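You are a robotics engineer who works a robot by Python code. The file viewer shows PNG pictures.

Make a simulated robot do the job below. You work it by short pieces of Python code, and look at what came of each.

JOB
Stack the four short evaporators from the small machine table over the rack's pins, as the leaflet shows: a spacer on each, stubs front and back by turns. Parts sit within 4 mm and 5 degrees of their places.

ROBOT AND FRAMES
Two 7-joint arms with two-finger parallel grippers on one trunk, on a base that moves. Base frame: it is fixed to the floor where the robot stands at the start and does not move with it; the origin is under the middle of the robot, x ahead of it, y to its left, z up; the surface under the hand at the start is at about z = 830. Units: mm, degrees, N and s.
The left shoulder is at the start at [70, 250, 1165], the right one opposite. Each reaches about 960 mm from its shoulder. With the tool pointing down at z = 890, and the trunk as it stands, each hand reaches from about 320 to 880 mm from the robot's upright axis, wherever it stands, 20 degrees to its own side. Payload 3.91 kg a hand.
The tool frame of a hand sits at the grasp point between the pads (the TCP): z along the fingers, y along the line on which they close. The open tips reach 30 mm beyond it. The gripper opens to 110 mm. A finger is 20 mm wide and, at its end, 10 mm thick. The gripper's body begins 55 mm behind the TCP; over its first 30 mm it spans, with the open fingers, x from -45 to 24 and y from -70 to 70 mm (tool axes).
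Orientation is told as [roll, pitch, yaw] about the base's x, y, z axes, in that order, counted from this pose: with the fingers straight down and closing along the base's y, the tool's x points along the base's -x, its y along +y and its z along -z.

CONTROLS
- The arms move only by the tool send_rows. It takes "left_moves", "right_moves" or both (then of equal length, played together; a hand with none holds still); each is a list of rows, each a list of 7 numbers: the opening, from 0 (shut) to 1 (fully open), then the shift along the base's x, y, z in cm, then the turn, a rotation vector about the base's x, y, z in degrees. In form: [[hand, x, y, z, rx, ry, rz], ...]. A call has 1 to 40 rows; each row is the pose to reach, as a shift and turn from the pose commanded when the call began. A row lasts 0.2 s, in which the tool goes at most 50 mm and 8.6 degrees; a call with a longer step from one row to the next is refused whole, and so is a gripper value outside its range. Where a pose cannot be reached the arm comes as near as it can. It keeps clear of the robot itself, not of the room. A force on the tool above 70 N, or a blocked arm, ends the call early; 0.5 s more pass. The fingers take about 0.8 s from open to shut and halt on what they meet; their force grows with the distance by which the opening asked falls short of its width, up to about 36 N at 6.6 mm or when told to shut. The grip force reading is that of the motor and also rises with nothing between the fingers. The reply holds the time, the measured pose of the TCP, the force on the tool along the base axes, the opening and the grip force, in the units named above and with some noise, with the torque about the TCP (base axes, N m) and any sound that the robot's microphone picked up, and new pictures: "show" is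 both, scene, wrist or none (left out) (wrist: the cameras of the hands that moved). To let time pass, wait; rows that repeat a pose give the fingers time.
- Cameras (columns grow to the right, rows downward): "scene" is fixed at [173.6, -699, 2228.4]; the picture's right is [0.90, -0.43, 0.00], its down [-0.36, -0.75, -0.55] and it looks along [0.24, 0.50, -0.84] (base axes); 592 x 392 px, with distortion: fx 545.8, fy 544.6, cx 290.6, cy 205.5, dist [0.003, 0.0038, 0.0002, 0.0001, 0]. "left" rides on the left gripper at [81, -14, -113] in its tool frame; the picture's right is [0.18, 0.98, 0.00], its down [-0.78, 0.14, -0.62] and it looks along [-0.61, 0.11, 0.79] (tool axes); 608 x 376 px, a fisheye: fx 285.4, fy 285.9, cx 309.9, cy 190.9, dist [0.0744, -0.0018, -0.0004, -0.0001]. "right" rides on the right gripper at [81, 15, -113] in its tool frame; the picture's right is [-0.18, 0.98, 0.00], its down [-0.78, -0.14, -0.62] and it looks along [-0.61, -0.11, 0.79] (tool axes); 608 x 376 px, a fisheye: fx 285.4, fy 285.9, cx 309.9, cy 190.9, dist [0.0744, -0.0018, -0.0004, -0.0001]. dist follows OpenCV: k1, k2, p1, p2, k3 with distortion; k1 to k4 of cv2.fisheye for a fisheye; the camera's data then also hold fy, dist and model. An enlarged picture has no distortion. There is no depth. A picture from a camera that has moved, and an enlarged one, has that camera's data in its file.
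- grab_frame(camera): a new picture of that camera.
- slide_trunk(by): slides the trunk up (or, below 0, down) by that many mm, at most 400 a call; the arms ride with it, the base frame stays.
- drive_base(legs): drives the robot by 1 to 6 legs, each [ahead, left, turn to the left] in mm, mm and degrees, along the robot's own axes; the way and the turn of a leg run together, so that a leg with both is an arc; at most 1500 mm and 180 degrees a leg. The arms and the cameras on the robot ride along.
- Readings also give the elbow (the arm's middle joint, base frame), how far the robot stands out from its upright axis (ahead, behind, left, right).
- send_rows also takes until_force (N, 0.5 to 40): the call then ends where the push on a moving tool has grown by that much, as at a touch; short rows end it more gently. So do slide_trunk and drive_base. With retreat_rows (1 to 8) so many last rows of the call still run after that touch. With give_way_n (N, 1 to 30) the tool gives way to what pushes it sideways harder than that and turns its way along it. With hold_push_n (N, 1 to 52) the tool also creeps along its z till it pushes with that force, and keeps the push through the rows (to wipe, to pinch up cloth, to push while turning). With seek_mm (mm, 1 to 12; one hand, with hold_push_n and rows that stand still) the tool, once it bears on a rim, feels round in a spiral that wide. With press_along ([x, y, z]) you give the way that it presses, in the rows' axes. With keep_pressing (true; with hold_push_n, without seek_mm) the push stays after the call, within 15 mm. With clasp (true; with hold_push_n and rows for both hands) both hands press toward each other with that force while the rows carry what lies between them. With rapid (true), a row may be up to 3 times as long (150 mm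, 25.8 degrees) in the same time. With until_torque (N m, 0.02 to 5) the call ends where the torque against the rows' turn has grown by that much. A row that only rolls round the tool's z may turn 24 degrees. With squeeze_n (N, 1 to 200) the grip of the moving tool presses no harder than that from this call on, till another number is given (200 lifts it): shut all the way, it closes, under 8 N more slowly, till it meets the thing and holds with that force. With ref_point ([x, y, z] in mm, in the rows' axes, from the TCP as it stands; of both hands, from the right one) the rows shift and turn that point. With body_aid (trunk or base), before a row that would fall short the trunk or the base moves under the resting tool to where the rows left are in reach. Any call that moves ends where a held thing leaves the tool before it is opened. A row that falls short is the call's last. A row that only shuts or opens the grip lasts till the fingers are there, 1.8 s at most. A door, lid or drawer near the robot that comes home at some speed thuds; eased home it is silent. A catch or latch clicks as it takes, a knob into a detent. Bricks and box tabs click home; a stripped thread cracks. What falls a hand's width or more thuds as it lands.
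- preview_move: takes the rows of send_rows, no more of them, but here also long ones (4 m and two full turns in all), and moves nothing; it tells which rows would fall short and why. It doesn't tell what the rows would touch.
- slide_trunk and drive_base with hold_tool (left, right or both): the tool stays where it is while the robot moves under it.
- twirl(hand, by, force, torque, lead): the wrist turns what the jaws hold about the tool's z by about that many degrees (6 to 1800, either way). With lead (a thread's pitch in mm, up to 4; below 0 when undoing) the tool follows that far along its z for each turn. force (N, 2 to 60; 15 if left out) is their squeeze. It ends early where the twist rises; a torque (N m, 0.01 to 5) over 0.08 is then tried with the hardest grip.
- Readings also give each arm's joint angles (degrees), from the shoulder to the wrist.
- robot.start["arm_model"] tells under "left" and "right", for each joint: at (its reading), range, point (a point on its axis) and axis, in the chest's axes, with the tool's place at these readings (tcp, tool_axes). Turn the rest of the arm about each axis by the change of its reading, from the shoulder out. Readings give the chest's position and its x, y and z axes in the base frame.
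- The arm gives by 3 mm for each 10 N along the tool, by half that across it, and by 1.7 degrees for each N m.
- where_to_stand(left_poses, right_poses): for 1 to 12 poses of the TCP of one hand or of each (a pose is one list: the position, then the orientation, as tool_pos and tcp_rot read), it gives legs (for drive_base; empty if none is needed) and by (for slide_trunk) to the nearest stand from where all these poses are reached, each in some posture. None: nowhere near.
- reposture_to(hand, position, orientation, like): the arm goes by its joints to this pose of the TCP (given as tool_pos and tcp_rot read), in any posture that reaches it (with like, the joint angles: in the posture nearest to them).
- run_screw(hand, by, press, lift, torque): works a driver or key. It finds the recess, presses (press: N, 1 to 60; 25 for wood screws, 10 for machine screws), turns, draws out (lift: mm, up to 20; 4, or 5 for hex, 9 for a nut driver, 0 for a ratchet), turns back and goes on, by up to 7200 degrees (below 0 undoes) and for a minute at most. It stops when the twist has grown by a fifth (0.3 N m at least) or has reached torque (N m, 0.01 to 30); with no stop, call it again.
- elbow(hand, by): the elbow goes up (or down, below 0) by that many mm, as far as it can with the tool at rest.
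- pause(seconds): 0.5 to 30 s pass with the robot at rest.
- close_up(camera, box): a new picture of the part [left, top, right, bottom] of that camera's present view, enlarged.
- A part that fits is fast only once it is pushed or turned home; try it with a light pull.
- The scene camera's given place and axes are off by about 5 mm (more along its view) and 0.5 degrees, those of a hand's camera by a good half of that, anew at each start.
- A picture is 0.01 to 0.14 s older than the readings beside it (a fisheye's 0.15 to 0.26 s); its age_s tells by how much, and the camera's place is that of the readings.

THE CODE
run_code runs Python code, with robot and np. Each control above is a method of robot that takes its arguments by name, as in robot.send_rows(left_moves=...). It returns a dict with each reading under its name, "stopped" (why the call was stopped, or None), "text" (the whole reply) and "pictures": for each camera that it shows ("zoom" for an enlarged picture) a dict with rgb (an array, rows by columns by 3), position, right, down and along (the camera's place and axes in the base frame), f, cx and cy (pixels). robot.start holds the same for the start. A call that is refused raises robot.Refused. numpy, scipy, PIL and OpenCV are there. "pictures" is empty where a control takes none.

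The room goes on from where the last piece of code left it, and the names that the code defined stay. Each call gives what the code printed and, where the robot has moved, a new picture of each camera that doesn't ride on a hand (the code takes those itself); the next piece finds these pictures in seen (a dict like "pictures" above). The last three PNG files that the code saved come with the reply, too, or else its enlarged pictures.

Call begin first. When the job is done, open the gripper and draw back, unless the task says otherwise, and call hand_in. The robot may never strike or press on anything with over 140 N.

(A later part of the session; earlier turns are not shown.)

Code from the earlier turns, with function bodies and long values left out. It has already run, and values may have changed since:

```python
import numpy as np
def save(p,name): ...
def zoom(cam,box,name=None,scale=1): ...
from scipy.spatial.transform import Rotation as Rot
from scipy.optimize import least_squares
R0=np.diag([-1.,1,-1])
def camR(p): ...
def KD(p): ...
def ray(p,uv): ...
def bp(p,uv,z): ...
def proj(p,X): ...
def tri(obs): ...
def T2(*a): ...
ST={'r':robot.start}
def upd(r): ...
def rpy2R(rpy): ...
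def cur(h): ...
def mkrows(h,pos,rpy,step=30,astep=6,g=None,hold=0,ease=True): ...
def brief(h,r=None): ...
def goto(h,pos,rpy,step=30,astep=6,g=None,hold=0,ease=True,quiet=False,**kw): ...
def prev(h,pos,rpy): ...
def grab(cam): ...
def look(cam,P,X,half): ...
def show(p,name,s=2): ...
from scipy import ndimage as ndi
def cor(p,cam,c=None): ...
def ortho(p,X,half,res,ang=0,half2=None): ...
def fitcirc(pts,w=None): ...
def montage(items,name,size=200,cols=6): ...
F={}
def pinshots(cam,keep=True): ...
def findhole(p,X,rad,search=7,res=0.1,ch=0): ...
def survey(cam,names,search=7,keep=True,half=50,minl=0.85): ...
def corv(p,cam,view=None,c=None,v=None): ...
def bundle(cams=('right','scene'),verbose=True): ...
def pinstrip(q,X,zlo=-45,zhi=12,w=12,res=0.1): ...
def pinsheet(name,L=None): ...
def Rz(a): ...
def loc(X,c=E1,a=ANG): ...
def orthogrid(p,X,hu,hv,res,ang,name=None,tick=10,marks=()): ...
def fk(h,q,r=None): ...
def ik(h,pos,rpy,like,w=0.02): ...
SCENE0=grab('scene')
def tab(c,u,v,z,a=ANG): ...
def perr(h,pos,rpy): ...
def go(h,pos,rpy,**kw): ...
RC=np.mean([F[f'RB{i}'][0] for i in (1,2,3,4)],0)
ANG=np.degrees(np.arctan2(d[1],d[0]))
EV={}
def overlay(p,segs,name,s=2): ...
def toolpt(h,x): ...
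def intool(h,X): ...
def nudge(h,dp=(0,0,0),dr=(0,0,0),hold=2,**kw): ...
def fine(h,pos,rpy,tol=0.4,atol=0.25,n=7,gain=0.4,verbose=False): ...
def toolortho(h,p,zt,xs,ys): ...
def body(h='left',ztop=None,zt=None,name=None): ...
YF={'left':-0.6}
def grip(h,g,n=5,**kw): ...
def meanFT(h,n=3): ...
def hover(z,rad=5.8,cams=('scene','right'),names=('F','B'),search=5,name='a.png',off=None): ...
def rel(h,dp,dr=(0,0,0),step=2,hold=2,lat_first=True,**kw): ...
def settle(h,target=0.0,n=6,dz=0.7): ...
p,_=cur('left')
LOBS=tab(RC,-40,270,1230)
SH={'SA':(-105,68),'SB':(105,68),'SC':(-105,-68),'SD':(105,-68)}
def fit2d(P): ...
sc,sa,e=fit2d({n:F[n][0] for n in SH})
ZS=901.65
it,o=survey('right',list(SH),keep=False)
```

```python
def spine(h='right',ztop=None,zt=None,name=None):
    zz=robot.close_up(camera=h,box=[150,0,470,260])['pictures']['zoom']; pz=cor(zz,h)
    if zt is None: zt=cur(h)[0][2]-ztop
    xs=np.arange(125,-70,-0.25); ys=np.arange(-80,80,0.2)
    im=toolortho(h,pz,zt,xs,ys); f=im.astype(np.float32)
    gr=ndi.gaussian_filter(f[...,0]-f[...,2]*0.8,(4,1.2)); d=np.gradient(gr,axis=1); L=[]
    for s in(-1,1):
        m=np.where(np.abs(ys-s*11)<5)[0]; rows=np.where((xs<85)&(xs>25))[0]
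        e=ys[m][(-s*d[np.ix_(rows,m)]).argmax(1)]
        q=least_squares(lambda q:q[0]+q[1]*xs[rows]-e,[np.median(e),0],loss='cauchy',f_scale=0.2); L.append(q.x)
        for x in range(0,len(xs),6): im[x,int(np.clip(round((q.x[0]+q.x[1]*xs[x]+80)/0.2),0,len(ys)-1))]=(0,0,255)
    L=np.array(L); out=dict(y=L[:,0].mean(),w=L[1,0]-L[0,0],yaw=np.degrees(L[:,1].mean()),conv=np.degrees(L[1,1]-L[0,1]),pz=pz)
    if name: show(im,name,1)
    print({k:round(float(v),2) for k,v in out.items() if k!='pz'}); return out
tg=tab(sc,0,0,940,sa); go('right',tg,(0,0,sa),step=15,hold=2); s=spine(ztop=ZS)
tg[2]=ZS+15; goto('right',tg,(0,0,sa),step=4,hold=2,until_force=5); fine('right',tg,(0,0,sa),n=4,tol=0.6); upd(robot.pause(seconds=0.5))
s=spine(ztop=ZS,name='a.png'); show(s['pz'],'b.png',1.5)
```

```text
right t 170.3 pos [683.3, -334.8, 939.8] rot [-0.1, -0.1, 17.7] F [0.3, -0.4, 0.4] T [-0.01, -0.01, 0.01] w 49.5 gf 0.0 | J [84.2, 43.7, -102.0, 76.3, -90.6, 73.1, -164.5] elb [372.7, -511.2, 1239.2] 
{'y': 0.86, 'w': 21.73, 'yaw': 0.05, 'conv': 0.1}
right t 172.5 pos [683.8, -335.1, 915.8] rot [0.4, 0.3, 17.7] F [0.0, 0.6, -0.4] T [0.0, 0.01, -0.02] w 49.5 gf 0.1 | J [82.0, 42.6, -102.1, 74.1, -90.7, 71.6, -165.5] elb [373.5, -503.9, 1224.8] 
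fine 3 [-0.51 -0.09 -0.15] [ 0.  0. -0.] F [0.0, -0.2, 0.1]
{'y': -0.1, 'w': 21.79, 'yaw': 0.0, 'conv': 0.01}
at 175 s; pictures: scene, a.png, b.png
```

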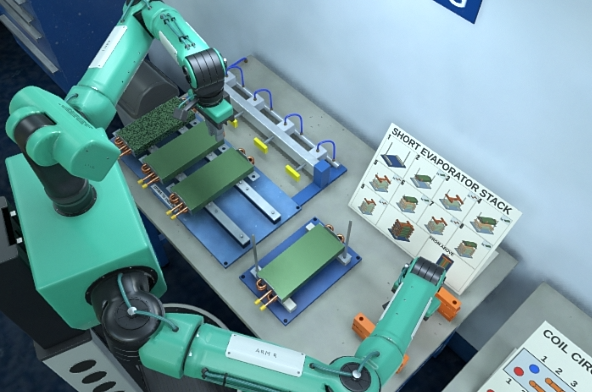

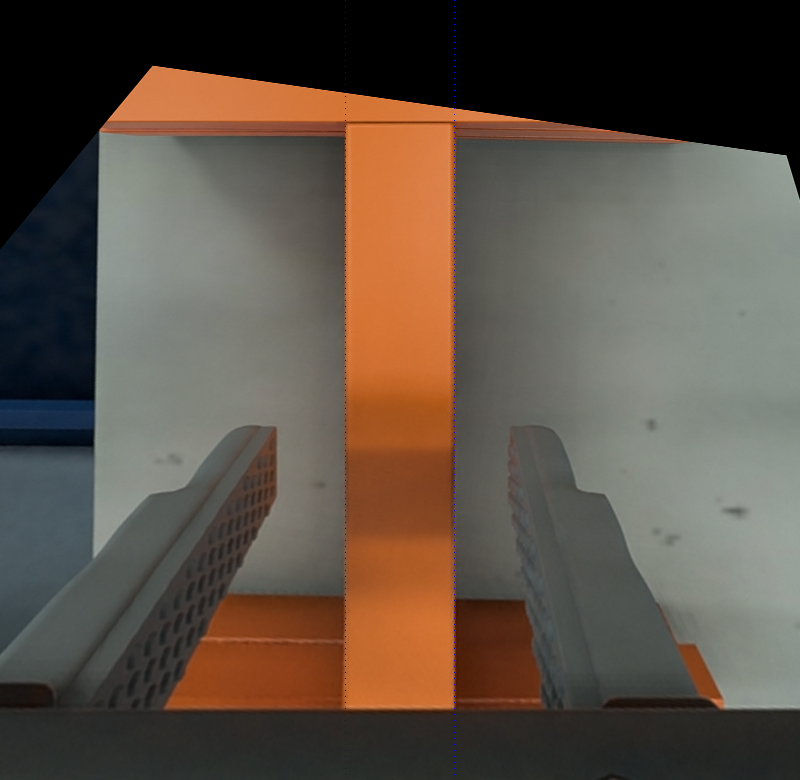

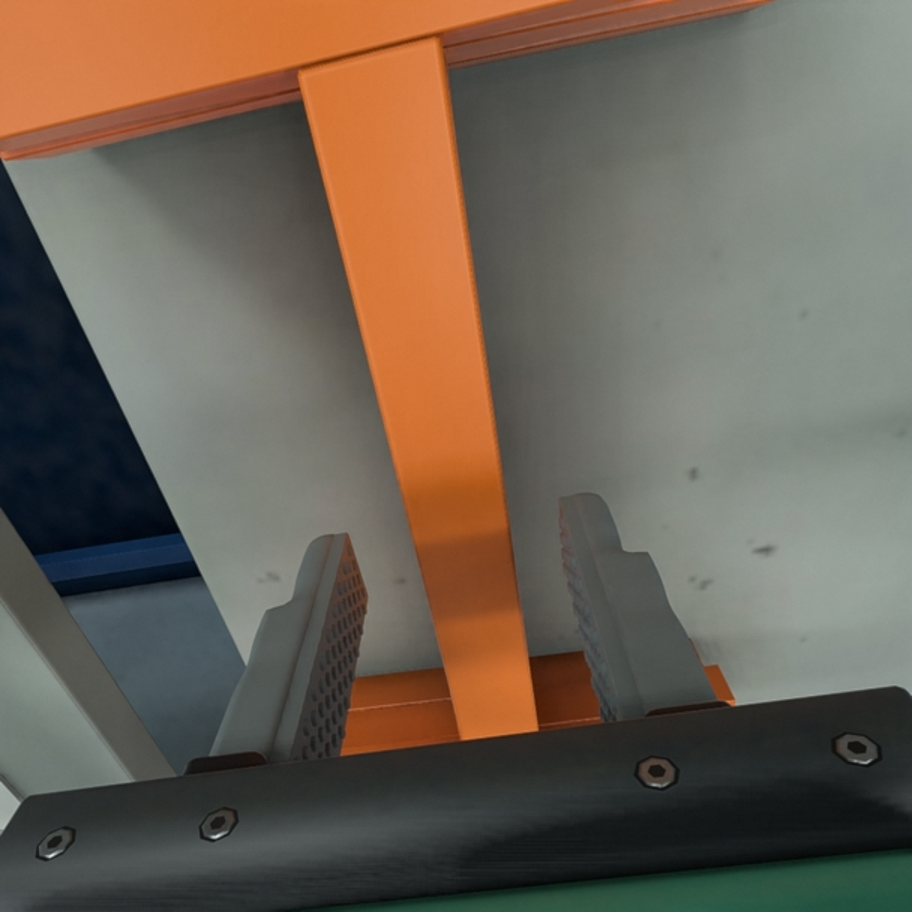

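```python
print(intool('right',bp(s['pz'],np.array([[347,535],[367,598],[560,498]])/1.5,cur('right')[0][2]-30)))
grip('right',0.30,n=4); upd(robot.pause(seconds=0.5))
s=spine(ztop=ZS)
im=toolortho('right',s['pz'],30,np.arange(40,-40,-0.1),np.arange(-50,50,0.1)); im[:,500]=(0,0,255); im[::5,500+165]=(0,0,255); im[::5,500-165]=(0,0,255); im[400,::5]=(0,0,255); show(im,'a.png',1)
```

```text
[[ 10.09 -29.12  30.  ]
 [ -9.18 -29.14  30.  ]
 [ 10.7   23.74  30.  ]]
right t 176.3 pos [684.5, -335.1, 916.7] rot [0.1, 0.0, 17.7] F [-0.1, -0.2, -0.5] T [0.02, -0.03, -0.01] w 32.5 gf 0.1 | J [82.1, 42.8, -102.2, 74.6, -91.1, 71.3, -165.1] elb [372.5, -508.0, 1225.9] 
{'y': -0.31, 'w': 21.79, 'yaw': 0.01, 'conv': 0.02}
at 177 s; pictures: scene, a.png
```

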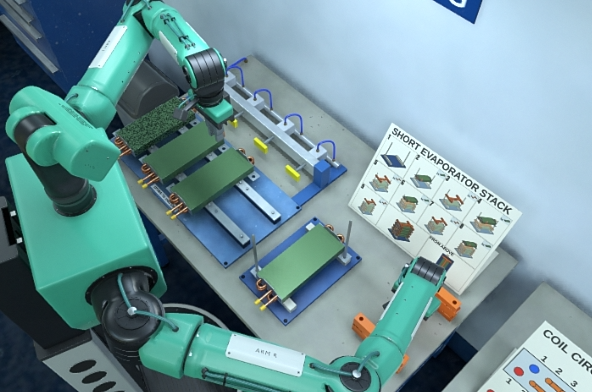

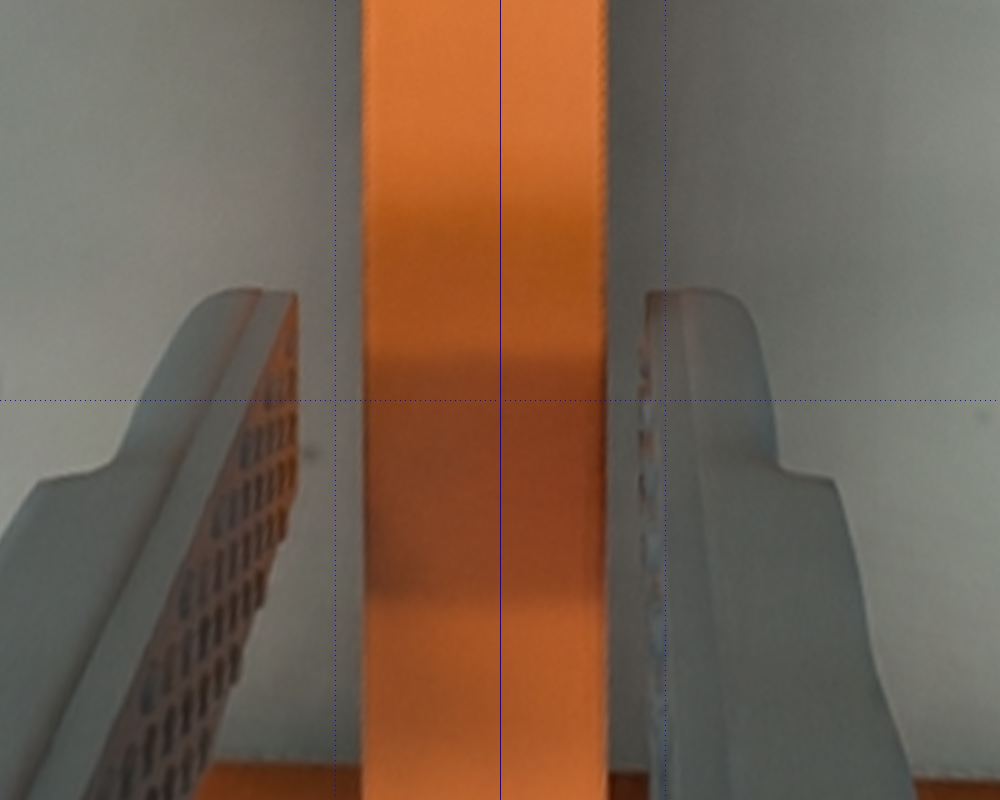

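```python
YF['right']=-2.8
nudge('right',Rz(sa)@[0,2.2,0]); upd(robot.pause(seconds=0.5)); s=spine(ztop=ZS)
grip('right',0.0,squeeze_n=30); print(meanFT('right',2)); s=spine(ztop=ZS)
pg,Rg=cur('right'); ZTS=pg[2]-ZS
rel('right',(0,0,30),step=4,until_force=15); print(meanFT('right',3)); s=spine(zt=ZTS,name='a.png'); show(s['pz'],'b.png',1.5)
```

```text
{'y': -1.99, 'w': 22.18, 'yaw': -0.19, 'conv': 0.13}
right t 179.6 pos [682.1, -333.4, 916.6] rot [0.2, 0.1, 17.8] F [-0.4, -0.5, -0.3] T [0.04, -0.04, 0.03] w 21.4 gf 27.7 | J [82.1, 42.8, -102.2, 74.8, -91.1, 71.5, -164.9] elb [374.0, -506.7, 1225.4] 
(array([-0.29,  0.05,  0.03]), array([0.01, 0.01, 0.  ]))
{'y': -1.89, 'w': 22.27, 'yaw': 0.14, 'conv': 0.23}
right t 182.8 pos [682.5, -335.0, 946.9] rot [0.2, 0.1, 17.8] F [0.5, 0.6, -2.0] T [-0.03, 0.01, 0.04] w 21.4 gf 28.0 | J [84.4, 43.8, -101.4, 76.6, -90.4, 74.2, -164.5] elb [368.7, -511.8, 1240.3] 
(array([ 0.1 ,  0.13, -1.72]), array([-0.01,  0.  ,  0.  ]))
{'y': 0.18, 'w': 22.38, 'yaw': 0.19, 'conv': 0.34}
at 184 s; pictures: scene, a.png, b.png
```

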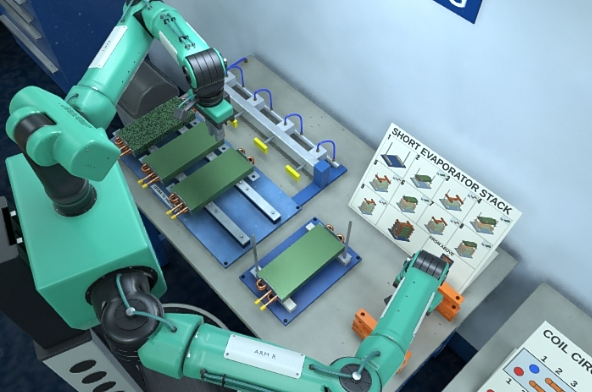

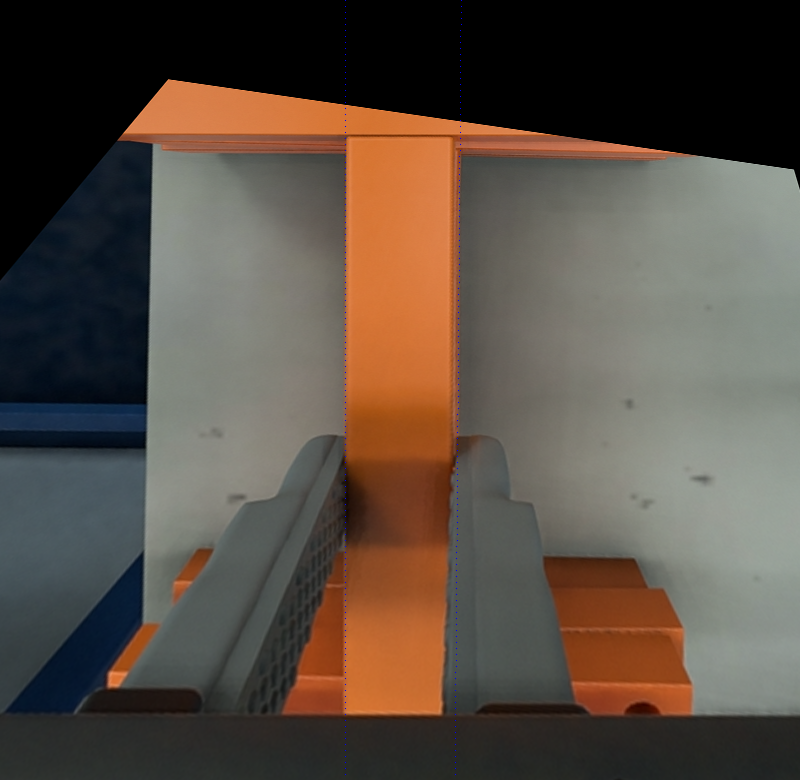

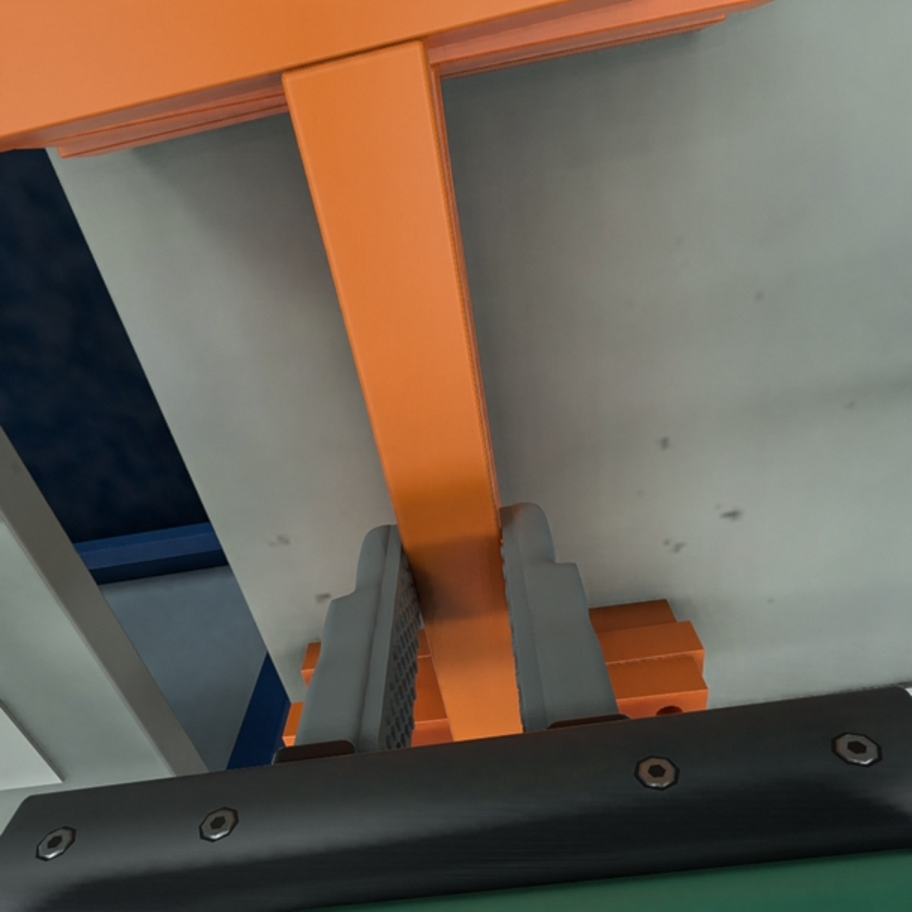

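```python
for i in range(3):
    r=upd(robot.pause(seconds=0.5))
    for h in('right','left'):
        P=grab(h); p,R=cur(h); print(h,p,r[h+'_tcp_rot'],intool(h,P['position']),(camR(P)@(R@R0)).round(3).tolist())
print(intool('right',s['pz']['position']))
```

```text
right [ 682.4 -335.   946.7] [0.2, 0.1, 17.8] [  79.32   14.34 -111.61] [[-0.181, 0.984, 0.001], [-0.776, -0.143, -0.614], [-0.604, -0.112, 0.789]]
left [ 387.7  175.8 1231. ] [-0.3, -0.1, 16.9] [  80.34  -16.25 -111.86] [[0.177, 0.984, -0.002], [-0.777, 0.138, -0.614], [-0.604, 0.11, 0.789]]
right [ 682.4 -335.   946.7] [0.2, 0.1, 17.8] [  79.32   14.34 -111.61] [[-0.181, 0.983, 0.001], [-0.776, -0.143, -0.614], [-0.604, -0.112, 0.789]]
left [ 387.7  175.8 1231. ] [-0.3, -0.1, 16.9] [  80.34  -16.25 -111.86] [[0.177, 0.984, -0.002], [-0.777, 0.138, -0.614], [-0.604, 0.11, 0.789]]
right [ 682.4 -335.   946.7] [0.2, 0.1, 17.8] [  79.32   14.34 -111.61] [[-0.181, 0.983, 0.001], [-0.776, -0.143, -0.614], [-0.604, -0.112, 0.789]]
left [ 387.7  175.8 1231. ] [-0.3, -0.1, 16.9] [  80.34  -16.25 -111.86] [[0.177, 0.984, -0.002], [-0.777, 0.138, -0.614], [-0.604, 0.11, 0.789]]
[  80.24   12.84 -111.39]
at 186 s; pictures: scene
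```

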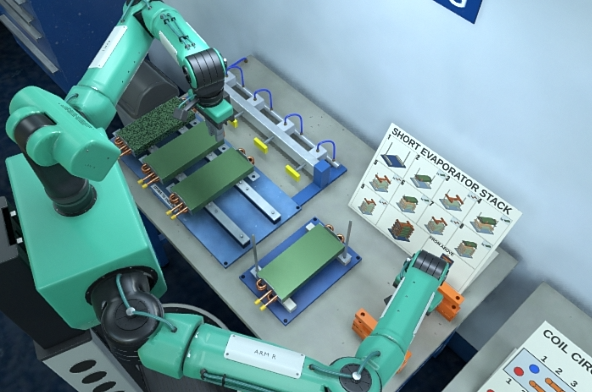

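```python
def mount(h):
    s=1 if h=='right' else -1; ph=np.radians(10.25*s); t=np.radians(37.88)
    rt=np.array([-np.sin(ph),np.cos(ph),0]); al=np.array([-np.sin(t)*np.cos(ph),-np.sin(t)*np.sin(ph),np.cos(t)])
    return np.array([81,14.6*s,-113.]),np.array([rt,np.cross(al,rt),al])
CUR={}
def cur(h):
    key=(ST['r']['t'],tuple(ST['r'][h+'_tool_pos']))
    if CUR.get(h,(None,))[0]!=key:
        P=grab(h); m,M=mount(h); C=camR(P); U,_,V=np.linalg.svd(C); C=U@V
        RT=C.T@M; CUR[h]=(key,np.array(P['position'])-RT@m,RT@R0)
    return CUR[h][1].copy(),CUR[h][2].copy()
def rpy(R): return Rot.from_matrix(R).as_euler('xyz',degrees=True)
for h in('left','right'): print(cur(h)[0],rpy(cur(h)[1]),ST['r'][h+'_tool_pos'],ST['r'][h+'_tcp_rot'])
def spacer_in_hand(zt,name=None):
    s=spine(zt=zt,name=name); xs=np.arange(102,84,-0.1); ys=np.arange(-6,6,0.2)+s['y']
    im=toolortho('right',s['pz'],zt,xs,ys).astype(float); pr=ndi.gaussian_filter1d(im.sum(2).mean(1),2); x=xs[pr.argmin()]-92.7
    print('in hand x %.2f y %.2f yaw %.2f'%(x,s['y'],s['yaw'])); return x,s['y'],s['yaw']
ih=spacer_in_hand(15.5,'a.png')
p,_=cur('right')
go('right',(p[0],p[1],1130),(0,0,sa),step=25)
ih=spacer_in_hand(15.5)
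tg=tab(RC,ih[0],-ih[1],1130); go('right',tg,(0,0,ANG),step=20)
tg[2]=1098; go('right',tg,(0,0,ANG),step=8,hold=2); upd(robot.pause(seconds=0.5)); print(perr('right',tg,(0,0,ANG)))
show(grab('left'),'b.png')
```

```text
[ 388.78  174.54 1229.88] [-0.18 -0.09 16.83] [387.7, 175.8, 1231.0] [-0.3, -0.1, 16.9]
[ 684.13 -335.06  945.31] [ 0.17  0.1  17.61] [682.4, -335.0, 946.7] [0.2, 0.1, 17.8]
{'y': 0.47, 'w': 22.94, 'yaw': 0.04, 'conv': 0.08}
in hand x 9.30 y 0.47 yaw 0.04
right t 188.3 pos [682.5, -331.9, 1132.4] rot [-0.2, 0.0, 17.8] F [-0.1, -1.5, -1.7] T [0.01, 0.0, -0.01] w 21.4 gf 28.0 | J [99.8, 45.8, -97.8, 80.2, -83.5, 90.1, -163.8] elb [356.5, -522.9, 1320.3] 
{'y': 0.88, 'w': 23.07, 'yaw': -0.15, 'conv': 0.2}
in hand x 9.30 y 0.88 yaw -0.15
right t 193.1 pos [512.8, -69.3, 1128.7] rot [0.0, 0.2, 17.3] F [-0.5, -0.2, -1.9] T [0.0, 0.0, 0.06] w 21.4 gf 28.1 | J [101.5, 29.6, -96.0, 109.7, -80.7, 86.5, -117.9] elb [420.5, -428.9, 1340.9] 
right t 194.8 pos [514.0, -68.5, 1097.4] rot [0.4, 0.0, 16.8] F [-0.4, 0.2, -1.8] T [0.03, 0.01, -0.01] w 21.4 gf 28.1 | J [98.8, 29.6, -97.4, 110.0, -83.8, 84.2, -117.2] elb [425.0, -429.1, 1324.3] 
(array([-0.37,  1.19,  0.22]), array([-0.34,  0.01,  0.26]))
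at 195 s; pictures: scene, a.png, b.png
```

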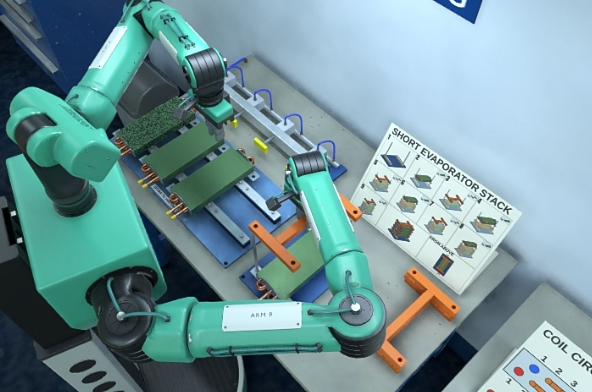

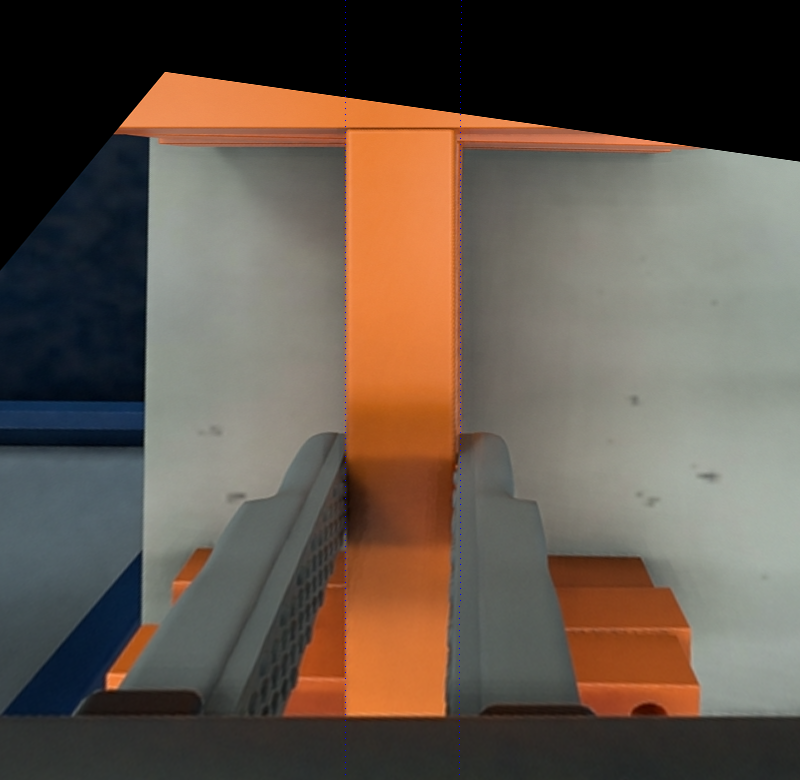

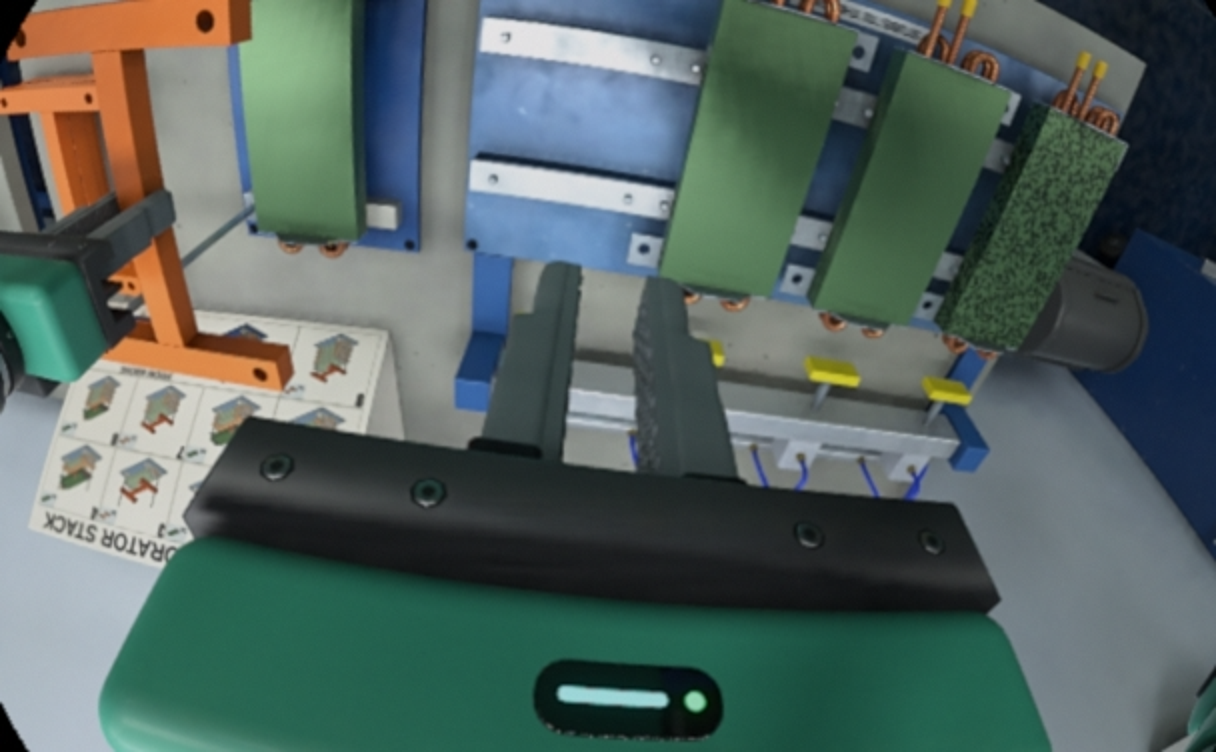

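```python
def spacer_in_hand(zt,name=None):
    s=spine(zt=zt,name=name); xs=np.arange(98,87,-0.1); ys=np.arange(-6,6,0.2)+s['y']
    im=toolortho('right',s['pz'],zt,xs,ys).astype(float); pr=ndi.gaussian_filter1d(im.sum(2).mean(1),2); x=xs[pr.argmin()]-92.7
    print('in hand x %.2f y %.2f yaw %.2f'%(x,s['y'],s['yaw'])); return x,s['y'],s['yaw']
def partpose(c0,z0,holes,rad,cams,yaw0=None,search=5,name='a.png',minl=0.6,zsig=1.5,tsig=0.4):
    yaw0=ANG if yaw0 is None else yaw0; obs=[];items=[]
    for cam in cams:
        P=cor(grab(cam),cam)
        for n,(u,v) in holes.items():
            X=tab(c0,u,v,z0,yaw0); zz=look(cam,P,X,30 if cam=='scene' else 45)
            if zz is None: continue
            pz=cor(zz,cam); h=findhole(pz,X,rad,search); ok=h['inl']>=minl and abs(h['r']/rad-1)<0.08 and h['con']>0.05
            items.append((f"{cam} {n} {'ok' if ok else 'NO'} r{h['r']:.1f} i{h['inl']:.2f}",h['vis']))
            if ok: obs.append((pz,h['uv'],np.array([u,v,0.]),cam,n)); print('  ',cam,n,((h['X']-tab(RC,u,v,z0))@Rz(ANG))[:2])
    def pts(q,L): return np.array([RC[0],RC[1],0])+Rz(ANG)@(q[:3]+rpy2R(q[3:])@L)
    def res(q):
        out=[]
        for pz,uv,L,cam,n in obs:
            X=pts(q,L); out+=list((proj(pz,X)[0]-uv)*((X-pz['position'])@pz['along'])/pz['f']/(0.2 if cam=='scene' else 0.5))
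        return np.r_[out,(q[2]-z0)/zsig,q[3]/tsig,q[4]/tsig,(q[5]-(yaw0-ANG))/3]
    if name and items: montage(items,name,250,4)
    if not obs: return None
    s=least_squares(res,[0,0,z0,0,0,yaw0-ANG],loss='soft_l1',f_scale=2); q=s.x
    print('pose vs rack u,v,z',q[:3],'rpy',q[3:],'n',len(obs),'maxres',np.abs(s.fun[:-4]).max().round(1))
    return q
ih=spacer_in_hand(14)
tg=tab(RC,ih[0],-ih[1],1094); go('right',tg,(0,0,ANG),step=4,hold=2); upd(robot.pause(seconds=0.5)); print(perr('right',tg,(0,0,ANG)))
q=partpose(RC,cur('right')[0][2]-14.5,SH,5.6,('scene','left'))
```

```text
{'y': 0.2, 'w': 21.6, 'yaw': 0.0, 'conv': 0.0}
in hand x 0.10 y 0.20 yaw 0.00
right t 196.8 pos [506.1, -69.0, 1094.2] rot [-0.4, 0.1, 16.7] F [0.9, 0.6, -1.8] T [0.0, 0.0, 0.03] w 21.4 gf 27.8 | J [98.7, 29.5, -97.8, 111.5, -84.5, 84.3, -115.6] elb [425.4, -429.8, 1323.3] 
(array([-0.06, -2.63,  1.08]), array([0.37, 0.06, 0.27]))
   scene SA [1.81 1.17]
   scene SC [1.37 1.5 ]
   scene SD [1.82 0.32]
   left SB [ 1.4  -0.18]
   left SC [-0.05 -1.04]
pose vs rack u,v,z [   1.08    0.21 1079.7 ] rpy [-0.51  0.08 -0.27] n 5 maxres 2.2
at 197 s; pictures: scene, a.png
```

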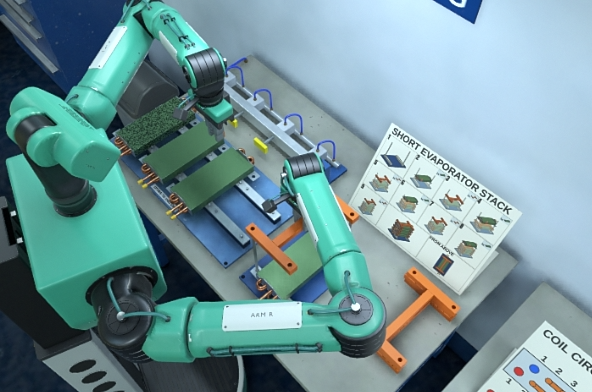

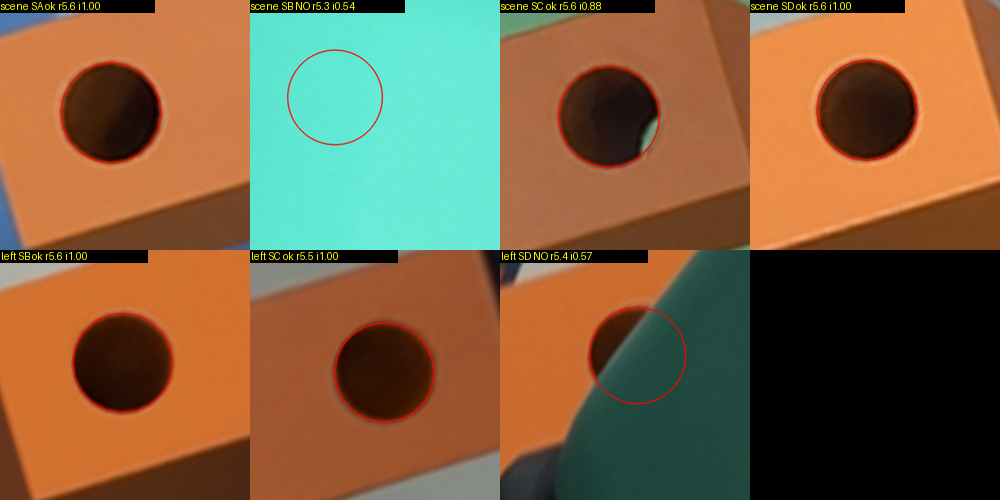

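```python
def correct(h,q,gain=1.0,dz=0):
    nudge(h,Rz(ANG)@[-q[0]*gain,-q[1]*gain,dz],Rz(ANG)@(-q[3:]*gain)); upd(robot.pause(seconds=0.5))
    print(' tool',cur(h)[0],rpy(cur(h)[1]),ST['r'][h+'_tool_pos'],ST['r'][h+'_tcp_rot'])
correct('right',q,0.8)
q=partpose(RC,cur('right')[0][2]-14,SH,5.6,('scene','left'))
```

```text
tool [ 504.9   -71.96 1094.86] [ 0.35  0.11 17.15] [505.8, -69.8, 1094.5] [0.4, 0.2, 17.1]
   scene SA [-0.63 -0.41]
   scene SC [-0.49 -0.6 ]
   scene SD [-0.8  -0.25]
   left SB [-1.99  1.39]
   left SC [-1.17  0.97]
   left SD [-2.07  2.28]
pose vs rack u,v,z [  -0.48   -0.06 1080.08] rpy [0.08 0.24 0.18] n 6 maxres 2.0
at 199 s; pictures: scene, a.png
```

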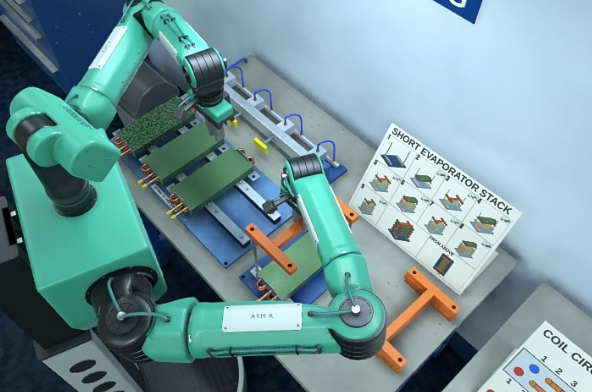

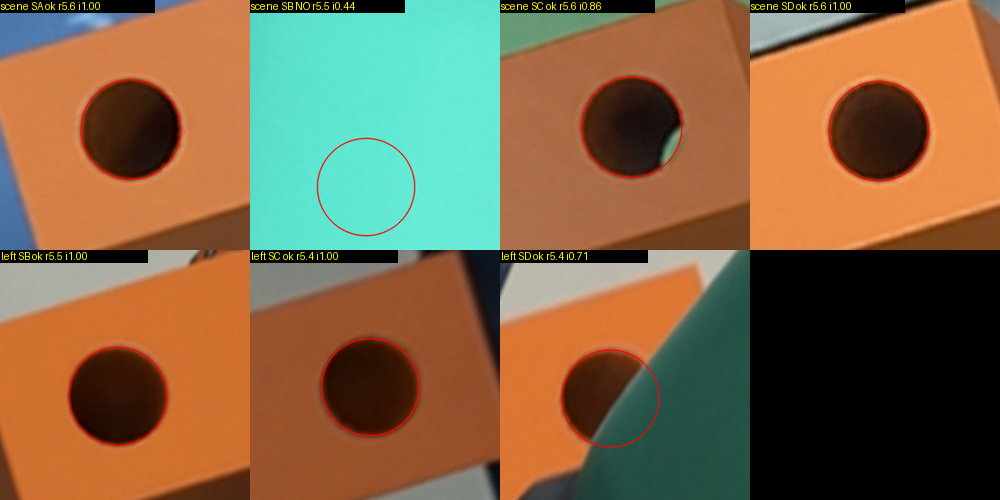

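```python
r=rel('right',(0,0,-40),step=2.5,until_force=4); print(meanFT('right',1))
q=partpose(RC,cur('right')[0][2]-14.5,SH,5.6,('scene','left'))
```

```text
right t 202.3 pos [504.5, -70.9, 1052.6] rot [0.4, 0.2, 17.1] F [-0.7, -0.2, -1.5] T [0.01, -0.03, 0.0] w 21.4 gf 27.9 | J [95.3, 29.6, -100.4, 111.5, -88.4, 80.8, -115.9] elb [426.9, -430.6, 1302.8] 
(array([-0.23, -0.17, -1.41]), array([ 0.02,  0.  , -0.01]))
   scene SA [-0.4  -0.34]
   scene SC [-0.22 -0.58]
   scene SD [-0.38 -0.15]
   left SB [-1.58  1.07]
   left SC [-1.04  0.42]
pose vs rack u,v,z [  -0.33   -0.15 1039.58] rpy [0.02 0.17 0.18] n 5 maxres 2.1
at 203 s; pictures: scene, a.png
```

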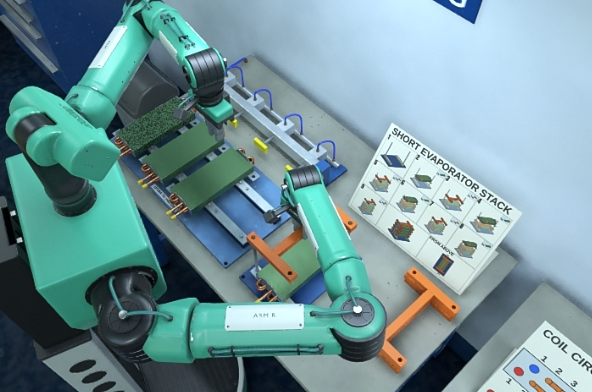

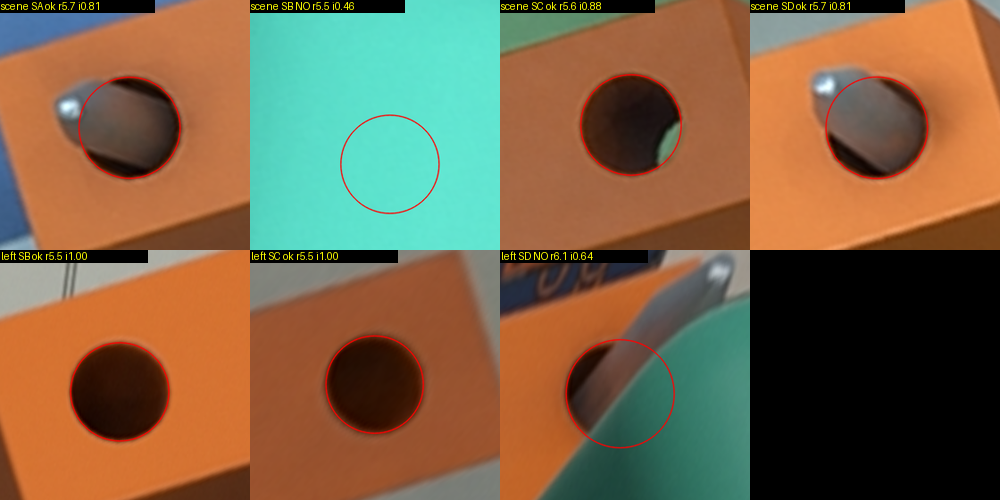

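```python
r=rel('right',(0.2,0.1,-122),step=4.5,until_force=5); print(meanFT('right',1))
q=partpose(RC,cur('right')[0][2]-14,SH,5.6,('scene','left'))
```

```text
right t 209.1 pos [504.6, -70.3, 931.0] rot [0.3, 0.2, 17.2] F [-0.4, 0.4, -1.6] T [0.0, -0.01, 0.02] w 21.4 gf 27.7 | J [85.7, 27.5, -107.4, 107.2, -99.6, 72.5, -115.4] elb [430.4, -418.0, 1239.9] 
(array([ 0.  ,  0.19, -1.23]), array([-0.01, -0.02,  0.03]))
   scene SA [ 0.29 -0.05]
   scene SC [ 0.4  -0.39]
   scene SD [0.34 0.11]
   left SB [-0.95  0.86]
   left SD [-1.01  1.  ]
pose vs rack u,v,z [  0.23  -0.03 917.91] rpy [0.09 0.21 0.19] n 5 maxres 2.1
at 210 s; pictures: scene, a.png
```

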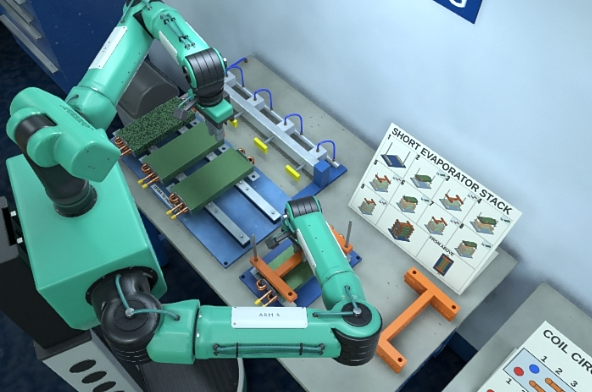

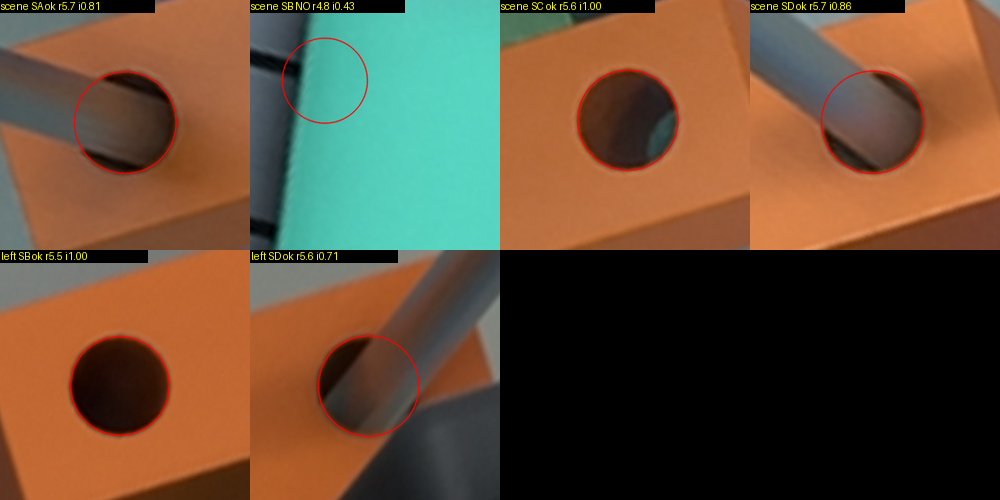

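```python
r=rel('right',(0,0,-25),step=1.2,until_force=3); print(settle('right',-0.3,dz=0.6))
q=partpose(RC,cur('right')[0][2]-14,SH,5.6,('scene','left'))
```

```text
right t 213.8 pos [504.7, -70.6, 912.9] rot [0.2, 0.1, 17.3] F [-0.7, 0.1, -0.1] T [-0.06, -0.1, -0.03] w 21.4 gf 28.1 | J [84.1, 27.1, -108.3, 106.2, -101.4, 71.3, -115.4] elb [435.2, -413.9, 1228.4] STOP:stopped in row 18 (right hand): the force on the tool changed by as much as was asked; the commanded pose now lies on the row's line, as far along as the tool got
z [505.77 -73.   914.27] [-0.21  0.02 -0.26] [-0.08  0.03  0.02]
True
   scene SA [-0.4  -1.04]
   scene SC [-0.18 -1.08]
   scene SD [-0.15 -0.44]
   left SB [-1.45  0.51]
   left SD [-1.31  0.6 ]
pose vs rack u,v,z [ -0.18  -0.55 899.64] rpy [-0.02  0.1   0.21] n 5 maxres 1.7
at 214 s; pictures: scene, a.png
```

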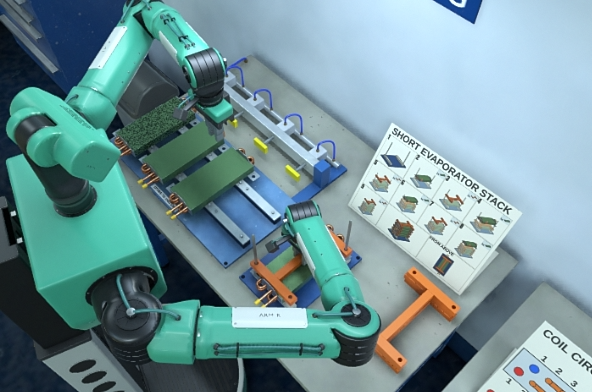

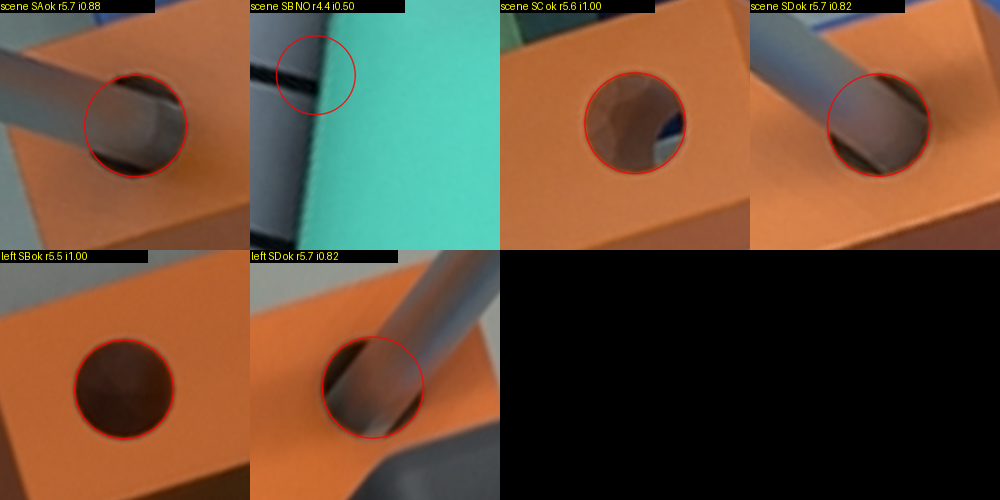

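```python
grip('right',0.45,n=4)
rel('right',(0,0,40),step=5,until_force=6)
p,_=cur('right'); go('right',(p[0],p[1],1150),(0,0,ANG),step=20)
go('right',tab(sc,-50,0,1130,sa),(0,0,sa),g=1.0,hold=2); upd(robot.pause(seconds=0.5))
def next_spacer(z,c0,a0,name='b.png'):
    P=cor(grab('right'),'right'); out={}; items=[]
    for n,(u,v) in SH.items():
        X=tab(c0,u,v,z,a0); zz=look('right',P,X,50)
        if zz is None: continue
        h=findhole(cor(zz,'right'),X,5.6,10); items.append((f"{n} r{h['r']:.2f} i{h['inl']:.2f}",h['vis']))
        if h['inl']>0.8 and abs(h['r']-5.6)<0.4: out[n]=h['X']
    montage(items,name,250,4); c_,a_,e=fit2d(out); print('spacer',c_,a_,'err',e,list(out)); return c_,a_
ZS=881.7; sc,sa=next_spacer(ZS,sc,sa)
q=partpose(RC,899.6,SH,5.6,('scene','left'))
zz=look('scene',cor(SCENE0,'scene'),tab(RC,0,0,900),50); show(zz,'c.png',2)
```

```text
right t 215.4 pos [504.7, -69.4, 913.2] rot [0.1, 0.2, 17.2] F [-0.4, -0.3, 0.8] T [0.0, 0.01, -0.01] w 49.6 gf 0.1 | J [84.1, 27.0, -108.3, 106.1, -101.3, 71.4, -115.4] elb [433.2, -417.1, 1227.0] 
right t 217.6 pos [504.8, -70.9, 953.7] rot [0.1, 0.2, 17.2] F [-0.8, -0.7, -0.1] T [-0.05, -0.01, -0.02] w 49.6 gf 0.1 | J [87.3, 28.1, -106.0, 108.5, -97.9, 74.3, -115.4] elb [428.8, -421.8, 1246.7] 
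right t 220.4 pos [504.1, -69.8, 1151.2] rot [-0.1, -0.2, 17.2] F [0.4, 0.1, -0.2] T [0.02, -0.01, 0.0] w 49.6 gf 0.1 | J [103.1, 29.9, -94.2, 110.8, -79.0, 88.1, -116.9] elb [419.7, -431.8, 1350.7] 
right t 224.3 pos [635.5, -348.7, 1129.9] rot [0.1, 0.1, 17.8] F [-0.6, 0.2, -0.3] T [0.03, 0.02, -0.02] w 110.0 gf 0.1 | J [100.2, 52.7, -97.4, 90.2, -83.9, 90.6, -160.7] elb [325.7, -557.6, 1316.1] 
spacer [ 684.23 -336.7 ] 16.317865853076913 err 0.27453846621233424 ['SA', 'SB', 'SC', 'SD']
   scene SA [-0.23 -0.7 ]
   scene SB [-0.2  -0.19]
   scene SC [ 0.08 -0.69]
   scene SD [ 0.11 -0.16]
   left SB [-0.62  2.06]
   left SD [-0.35  2.67]
pose vs rack u,v,z [  0.84   0.51 897.13] rpy [ 0.09 -0.13  0.15] n 6 maxres 1.2
at 225 s; pictures: scene, b.png, a.png, c.png
```

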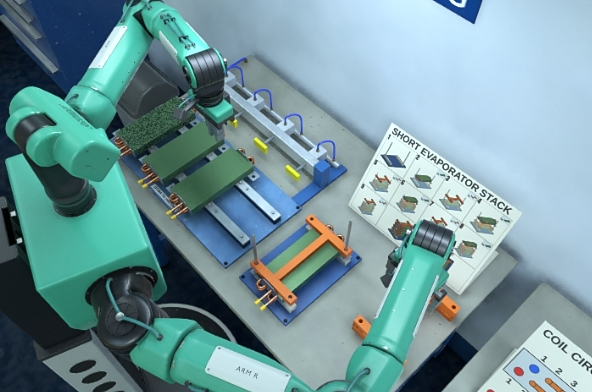

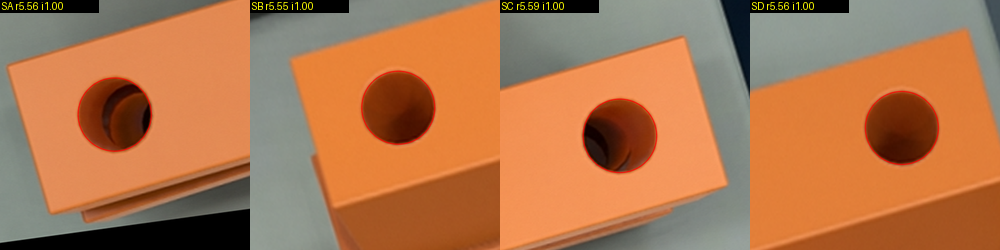

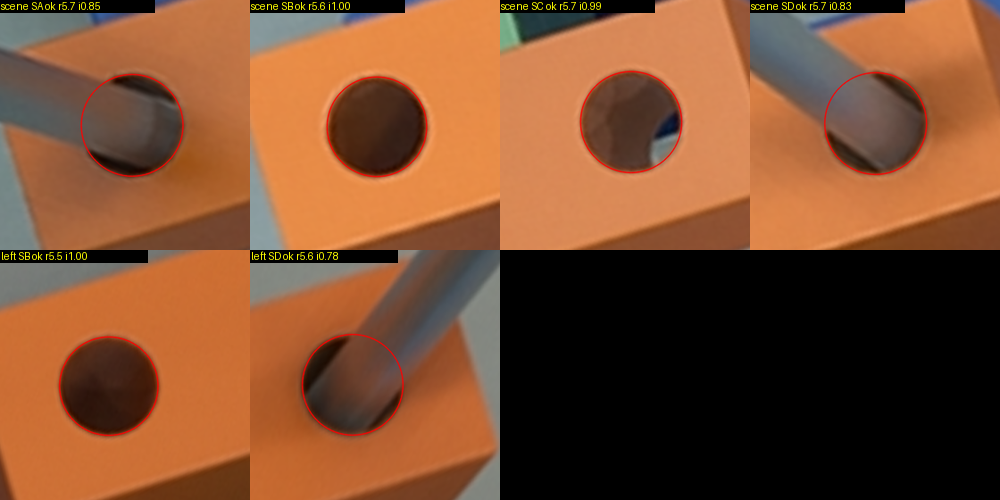

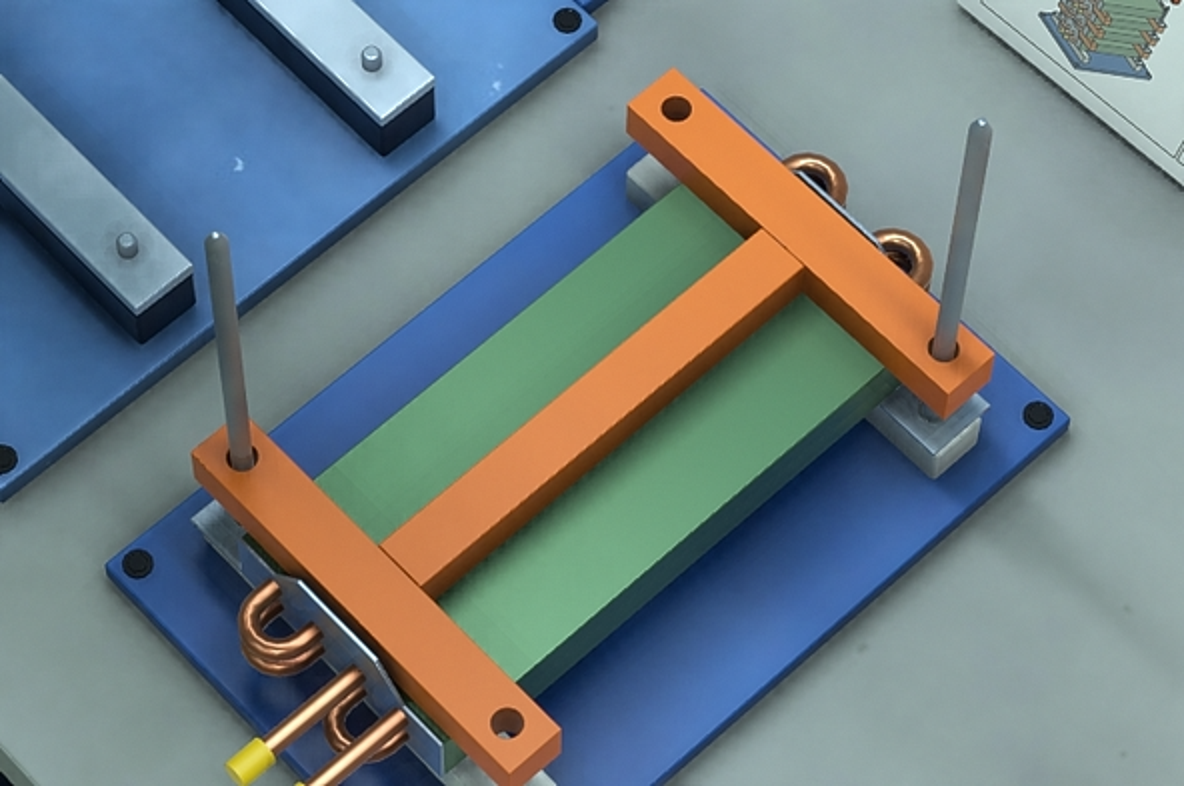

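```python
def fingers(h,name=None):
    zz=robot.close_up(camera=h,box=[150,0,470,260])['pictures']['zoom']; pz=cor(zz,h)
    ys=np.arange(-75,75,0.125); im=toolortho(h,pz,30,np.arange(30,-30,-0.125),ys)
    for y in(-55,0,55): im[::4,int((y+75)/0.125)]=(255,0,0)
    if name: show(im,name,1)
c,a=EV[2]
go('left',tab(c,60,-60,1150),(0,0,-73),g=1.0)
go('left',tab(c,-4,0,1080,a),(0,0,a-180))
tg=tab(c,-4,0,928,a); go('left',tg,(0,0,a-180),step=20,hold=2); upd(robot.pause(seconds=0.5)); print(perr('left',tg,(0,0,a-180)))
b=body(ztop=891.3,name='a.png'); fingers('left','b.png')
```

```text
left t 228.5 pos [456.7, 253.7, 1151.8] rot [-0.4, 0.1, -73.0] F [-0.8, 0.5, 0.9] T [-0.02, -0.02, 0.07] w 109.6 gf 0.0 | J [87.7, 58.6, -74.7, 125.4, 97.0, -101.6, -5.5] elb [295.3, 579.8, 1266.3] 
left t 232.6 pos [378.8, 293.6, 1078.4] rot [0.0, -0.1, -163.2] F [1.2, -0.7, -0.8] T [0.0, -0.02, -0.03] w 109.6 gf 0.1 | J [76.7, 71.9, -75.9, 139.1, 88.4, -94.0, -96.7] elb [209.5, 622.6, 1245.0] 
left t 235.6 pos [380.1, 290.0, 929.6] rot [0.3, 0.1, -163.2] F [0.0, -0.1, -0.7] T [0.02, 0.0, -0.02] w 109.6 gf 0.1 | J [62.1, 69.1, -88.1, 133.2, 65.7, -79.1, -97.0] elb [213.2, 617.8, 1196.1] 
(array([-0.81,  2.61, -1.38]), array([0.22, 0.13, 0.31]))
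{'y': -2.79, 'w': 105.04, 'yaw': -0.23, 'conv': 0.08}
at 236 s; pictures: scene, a.png, b.png
```

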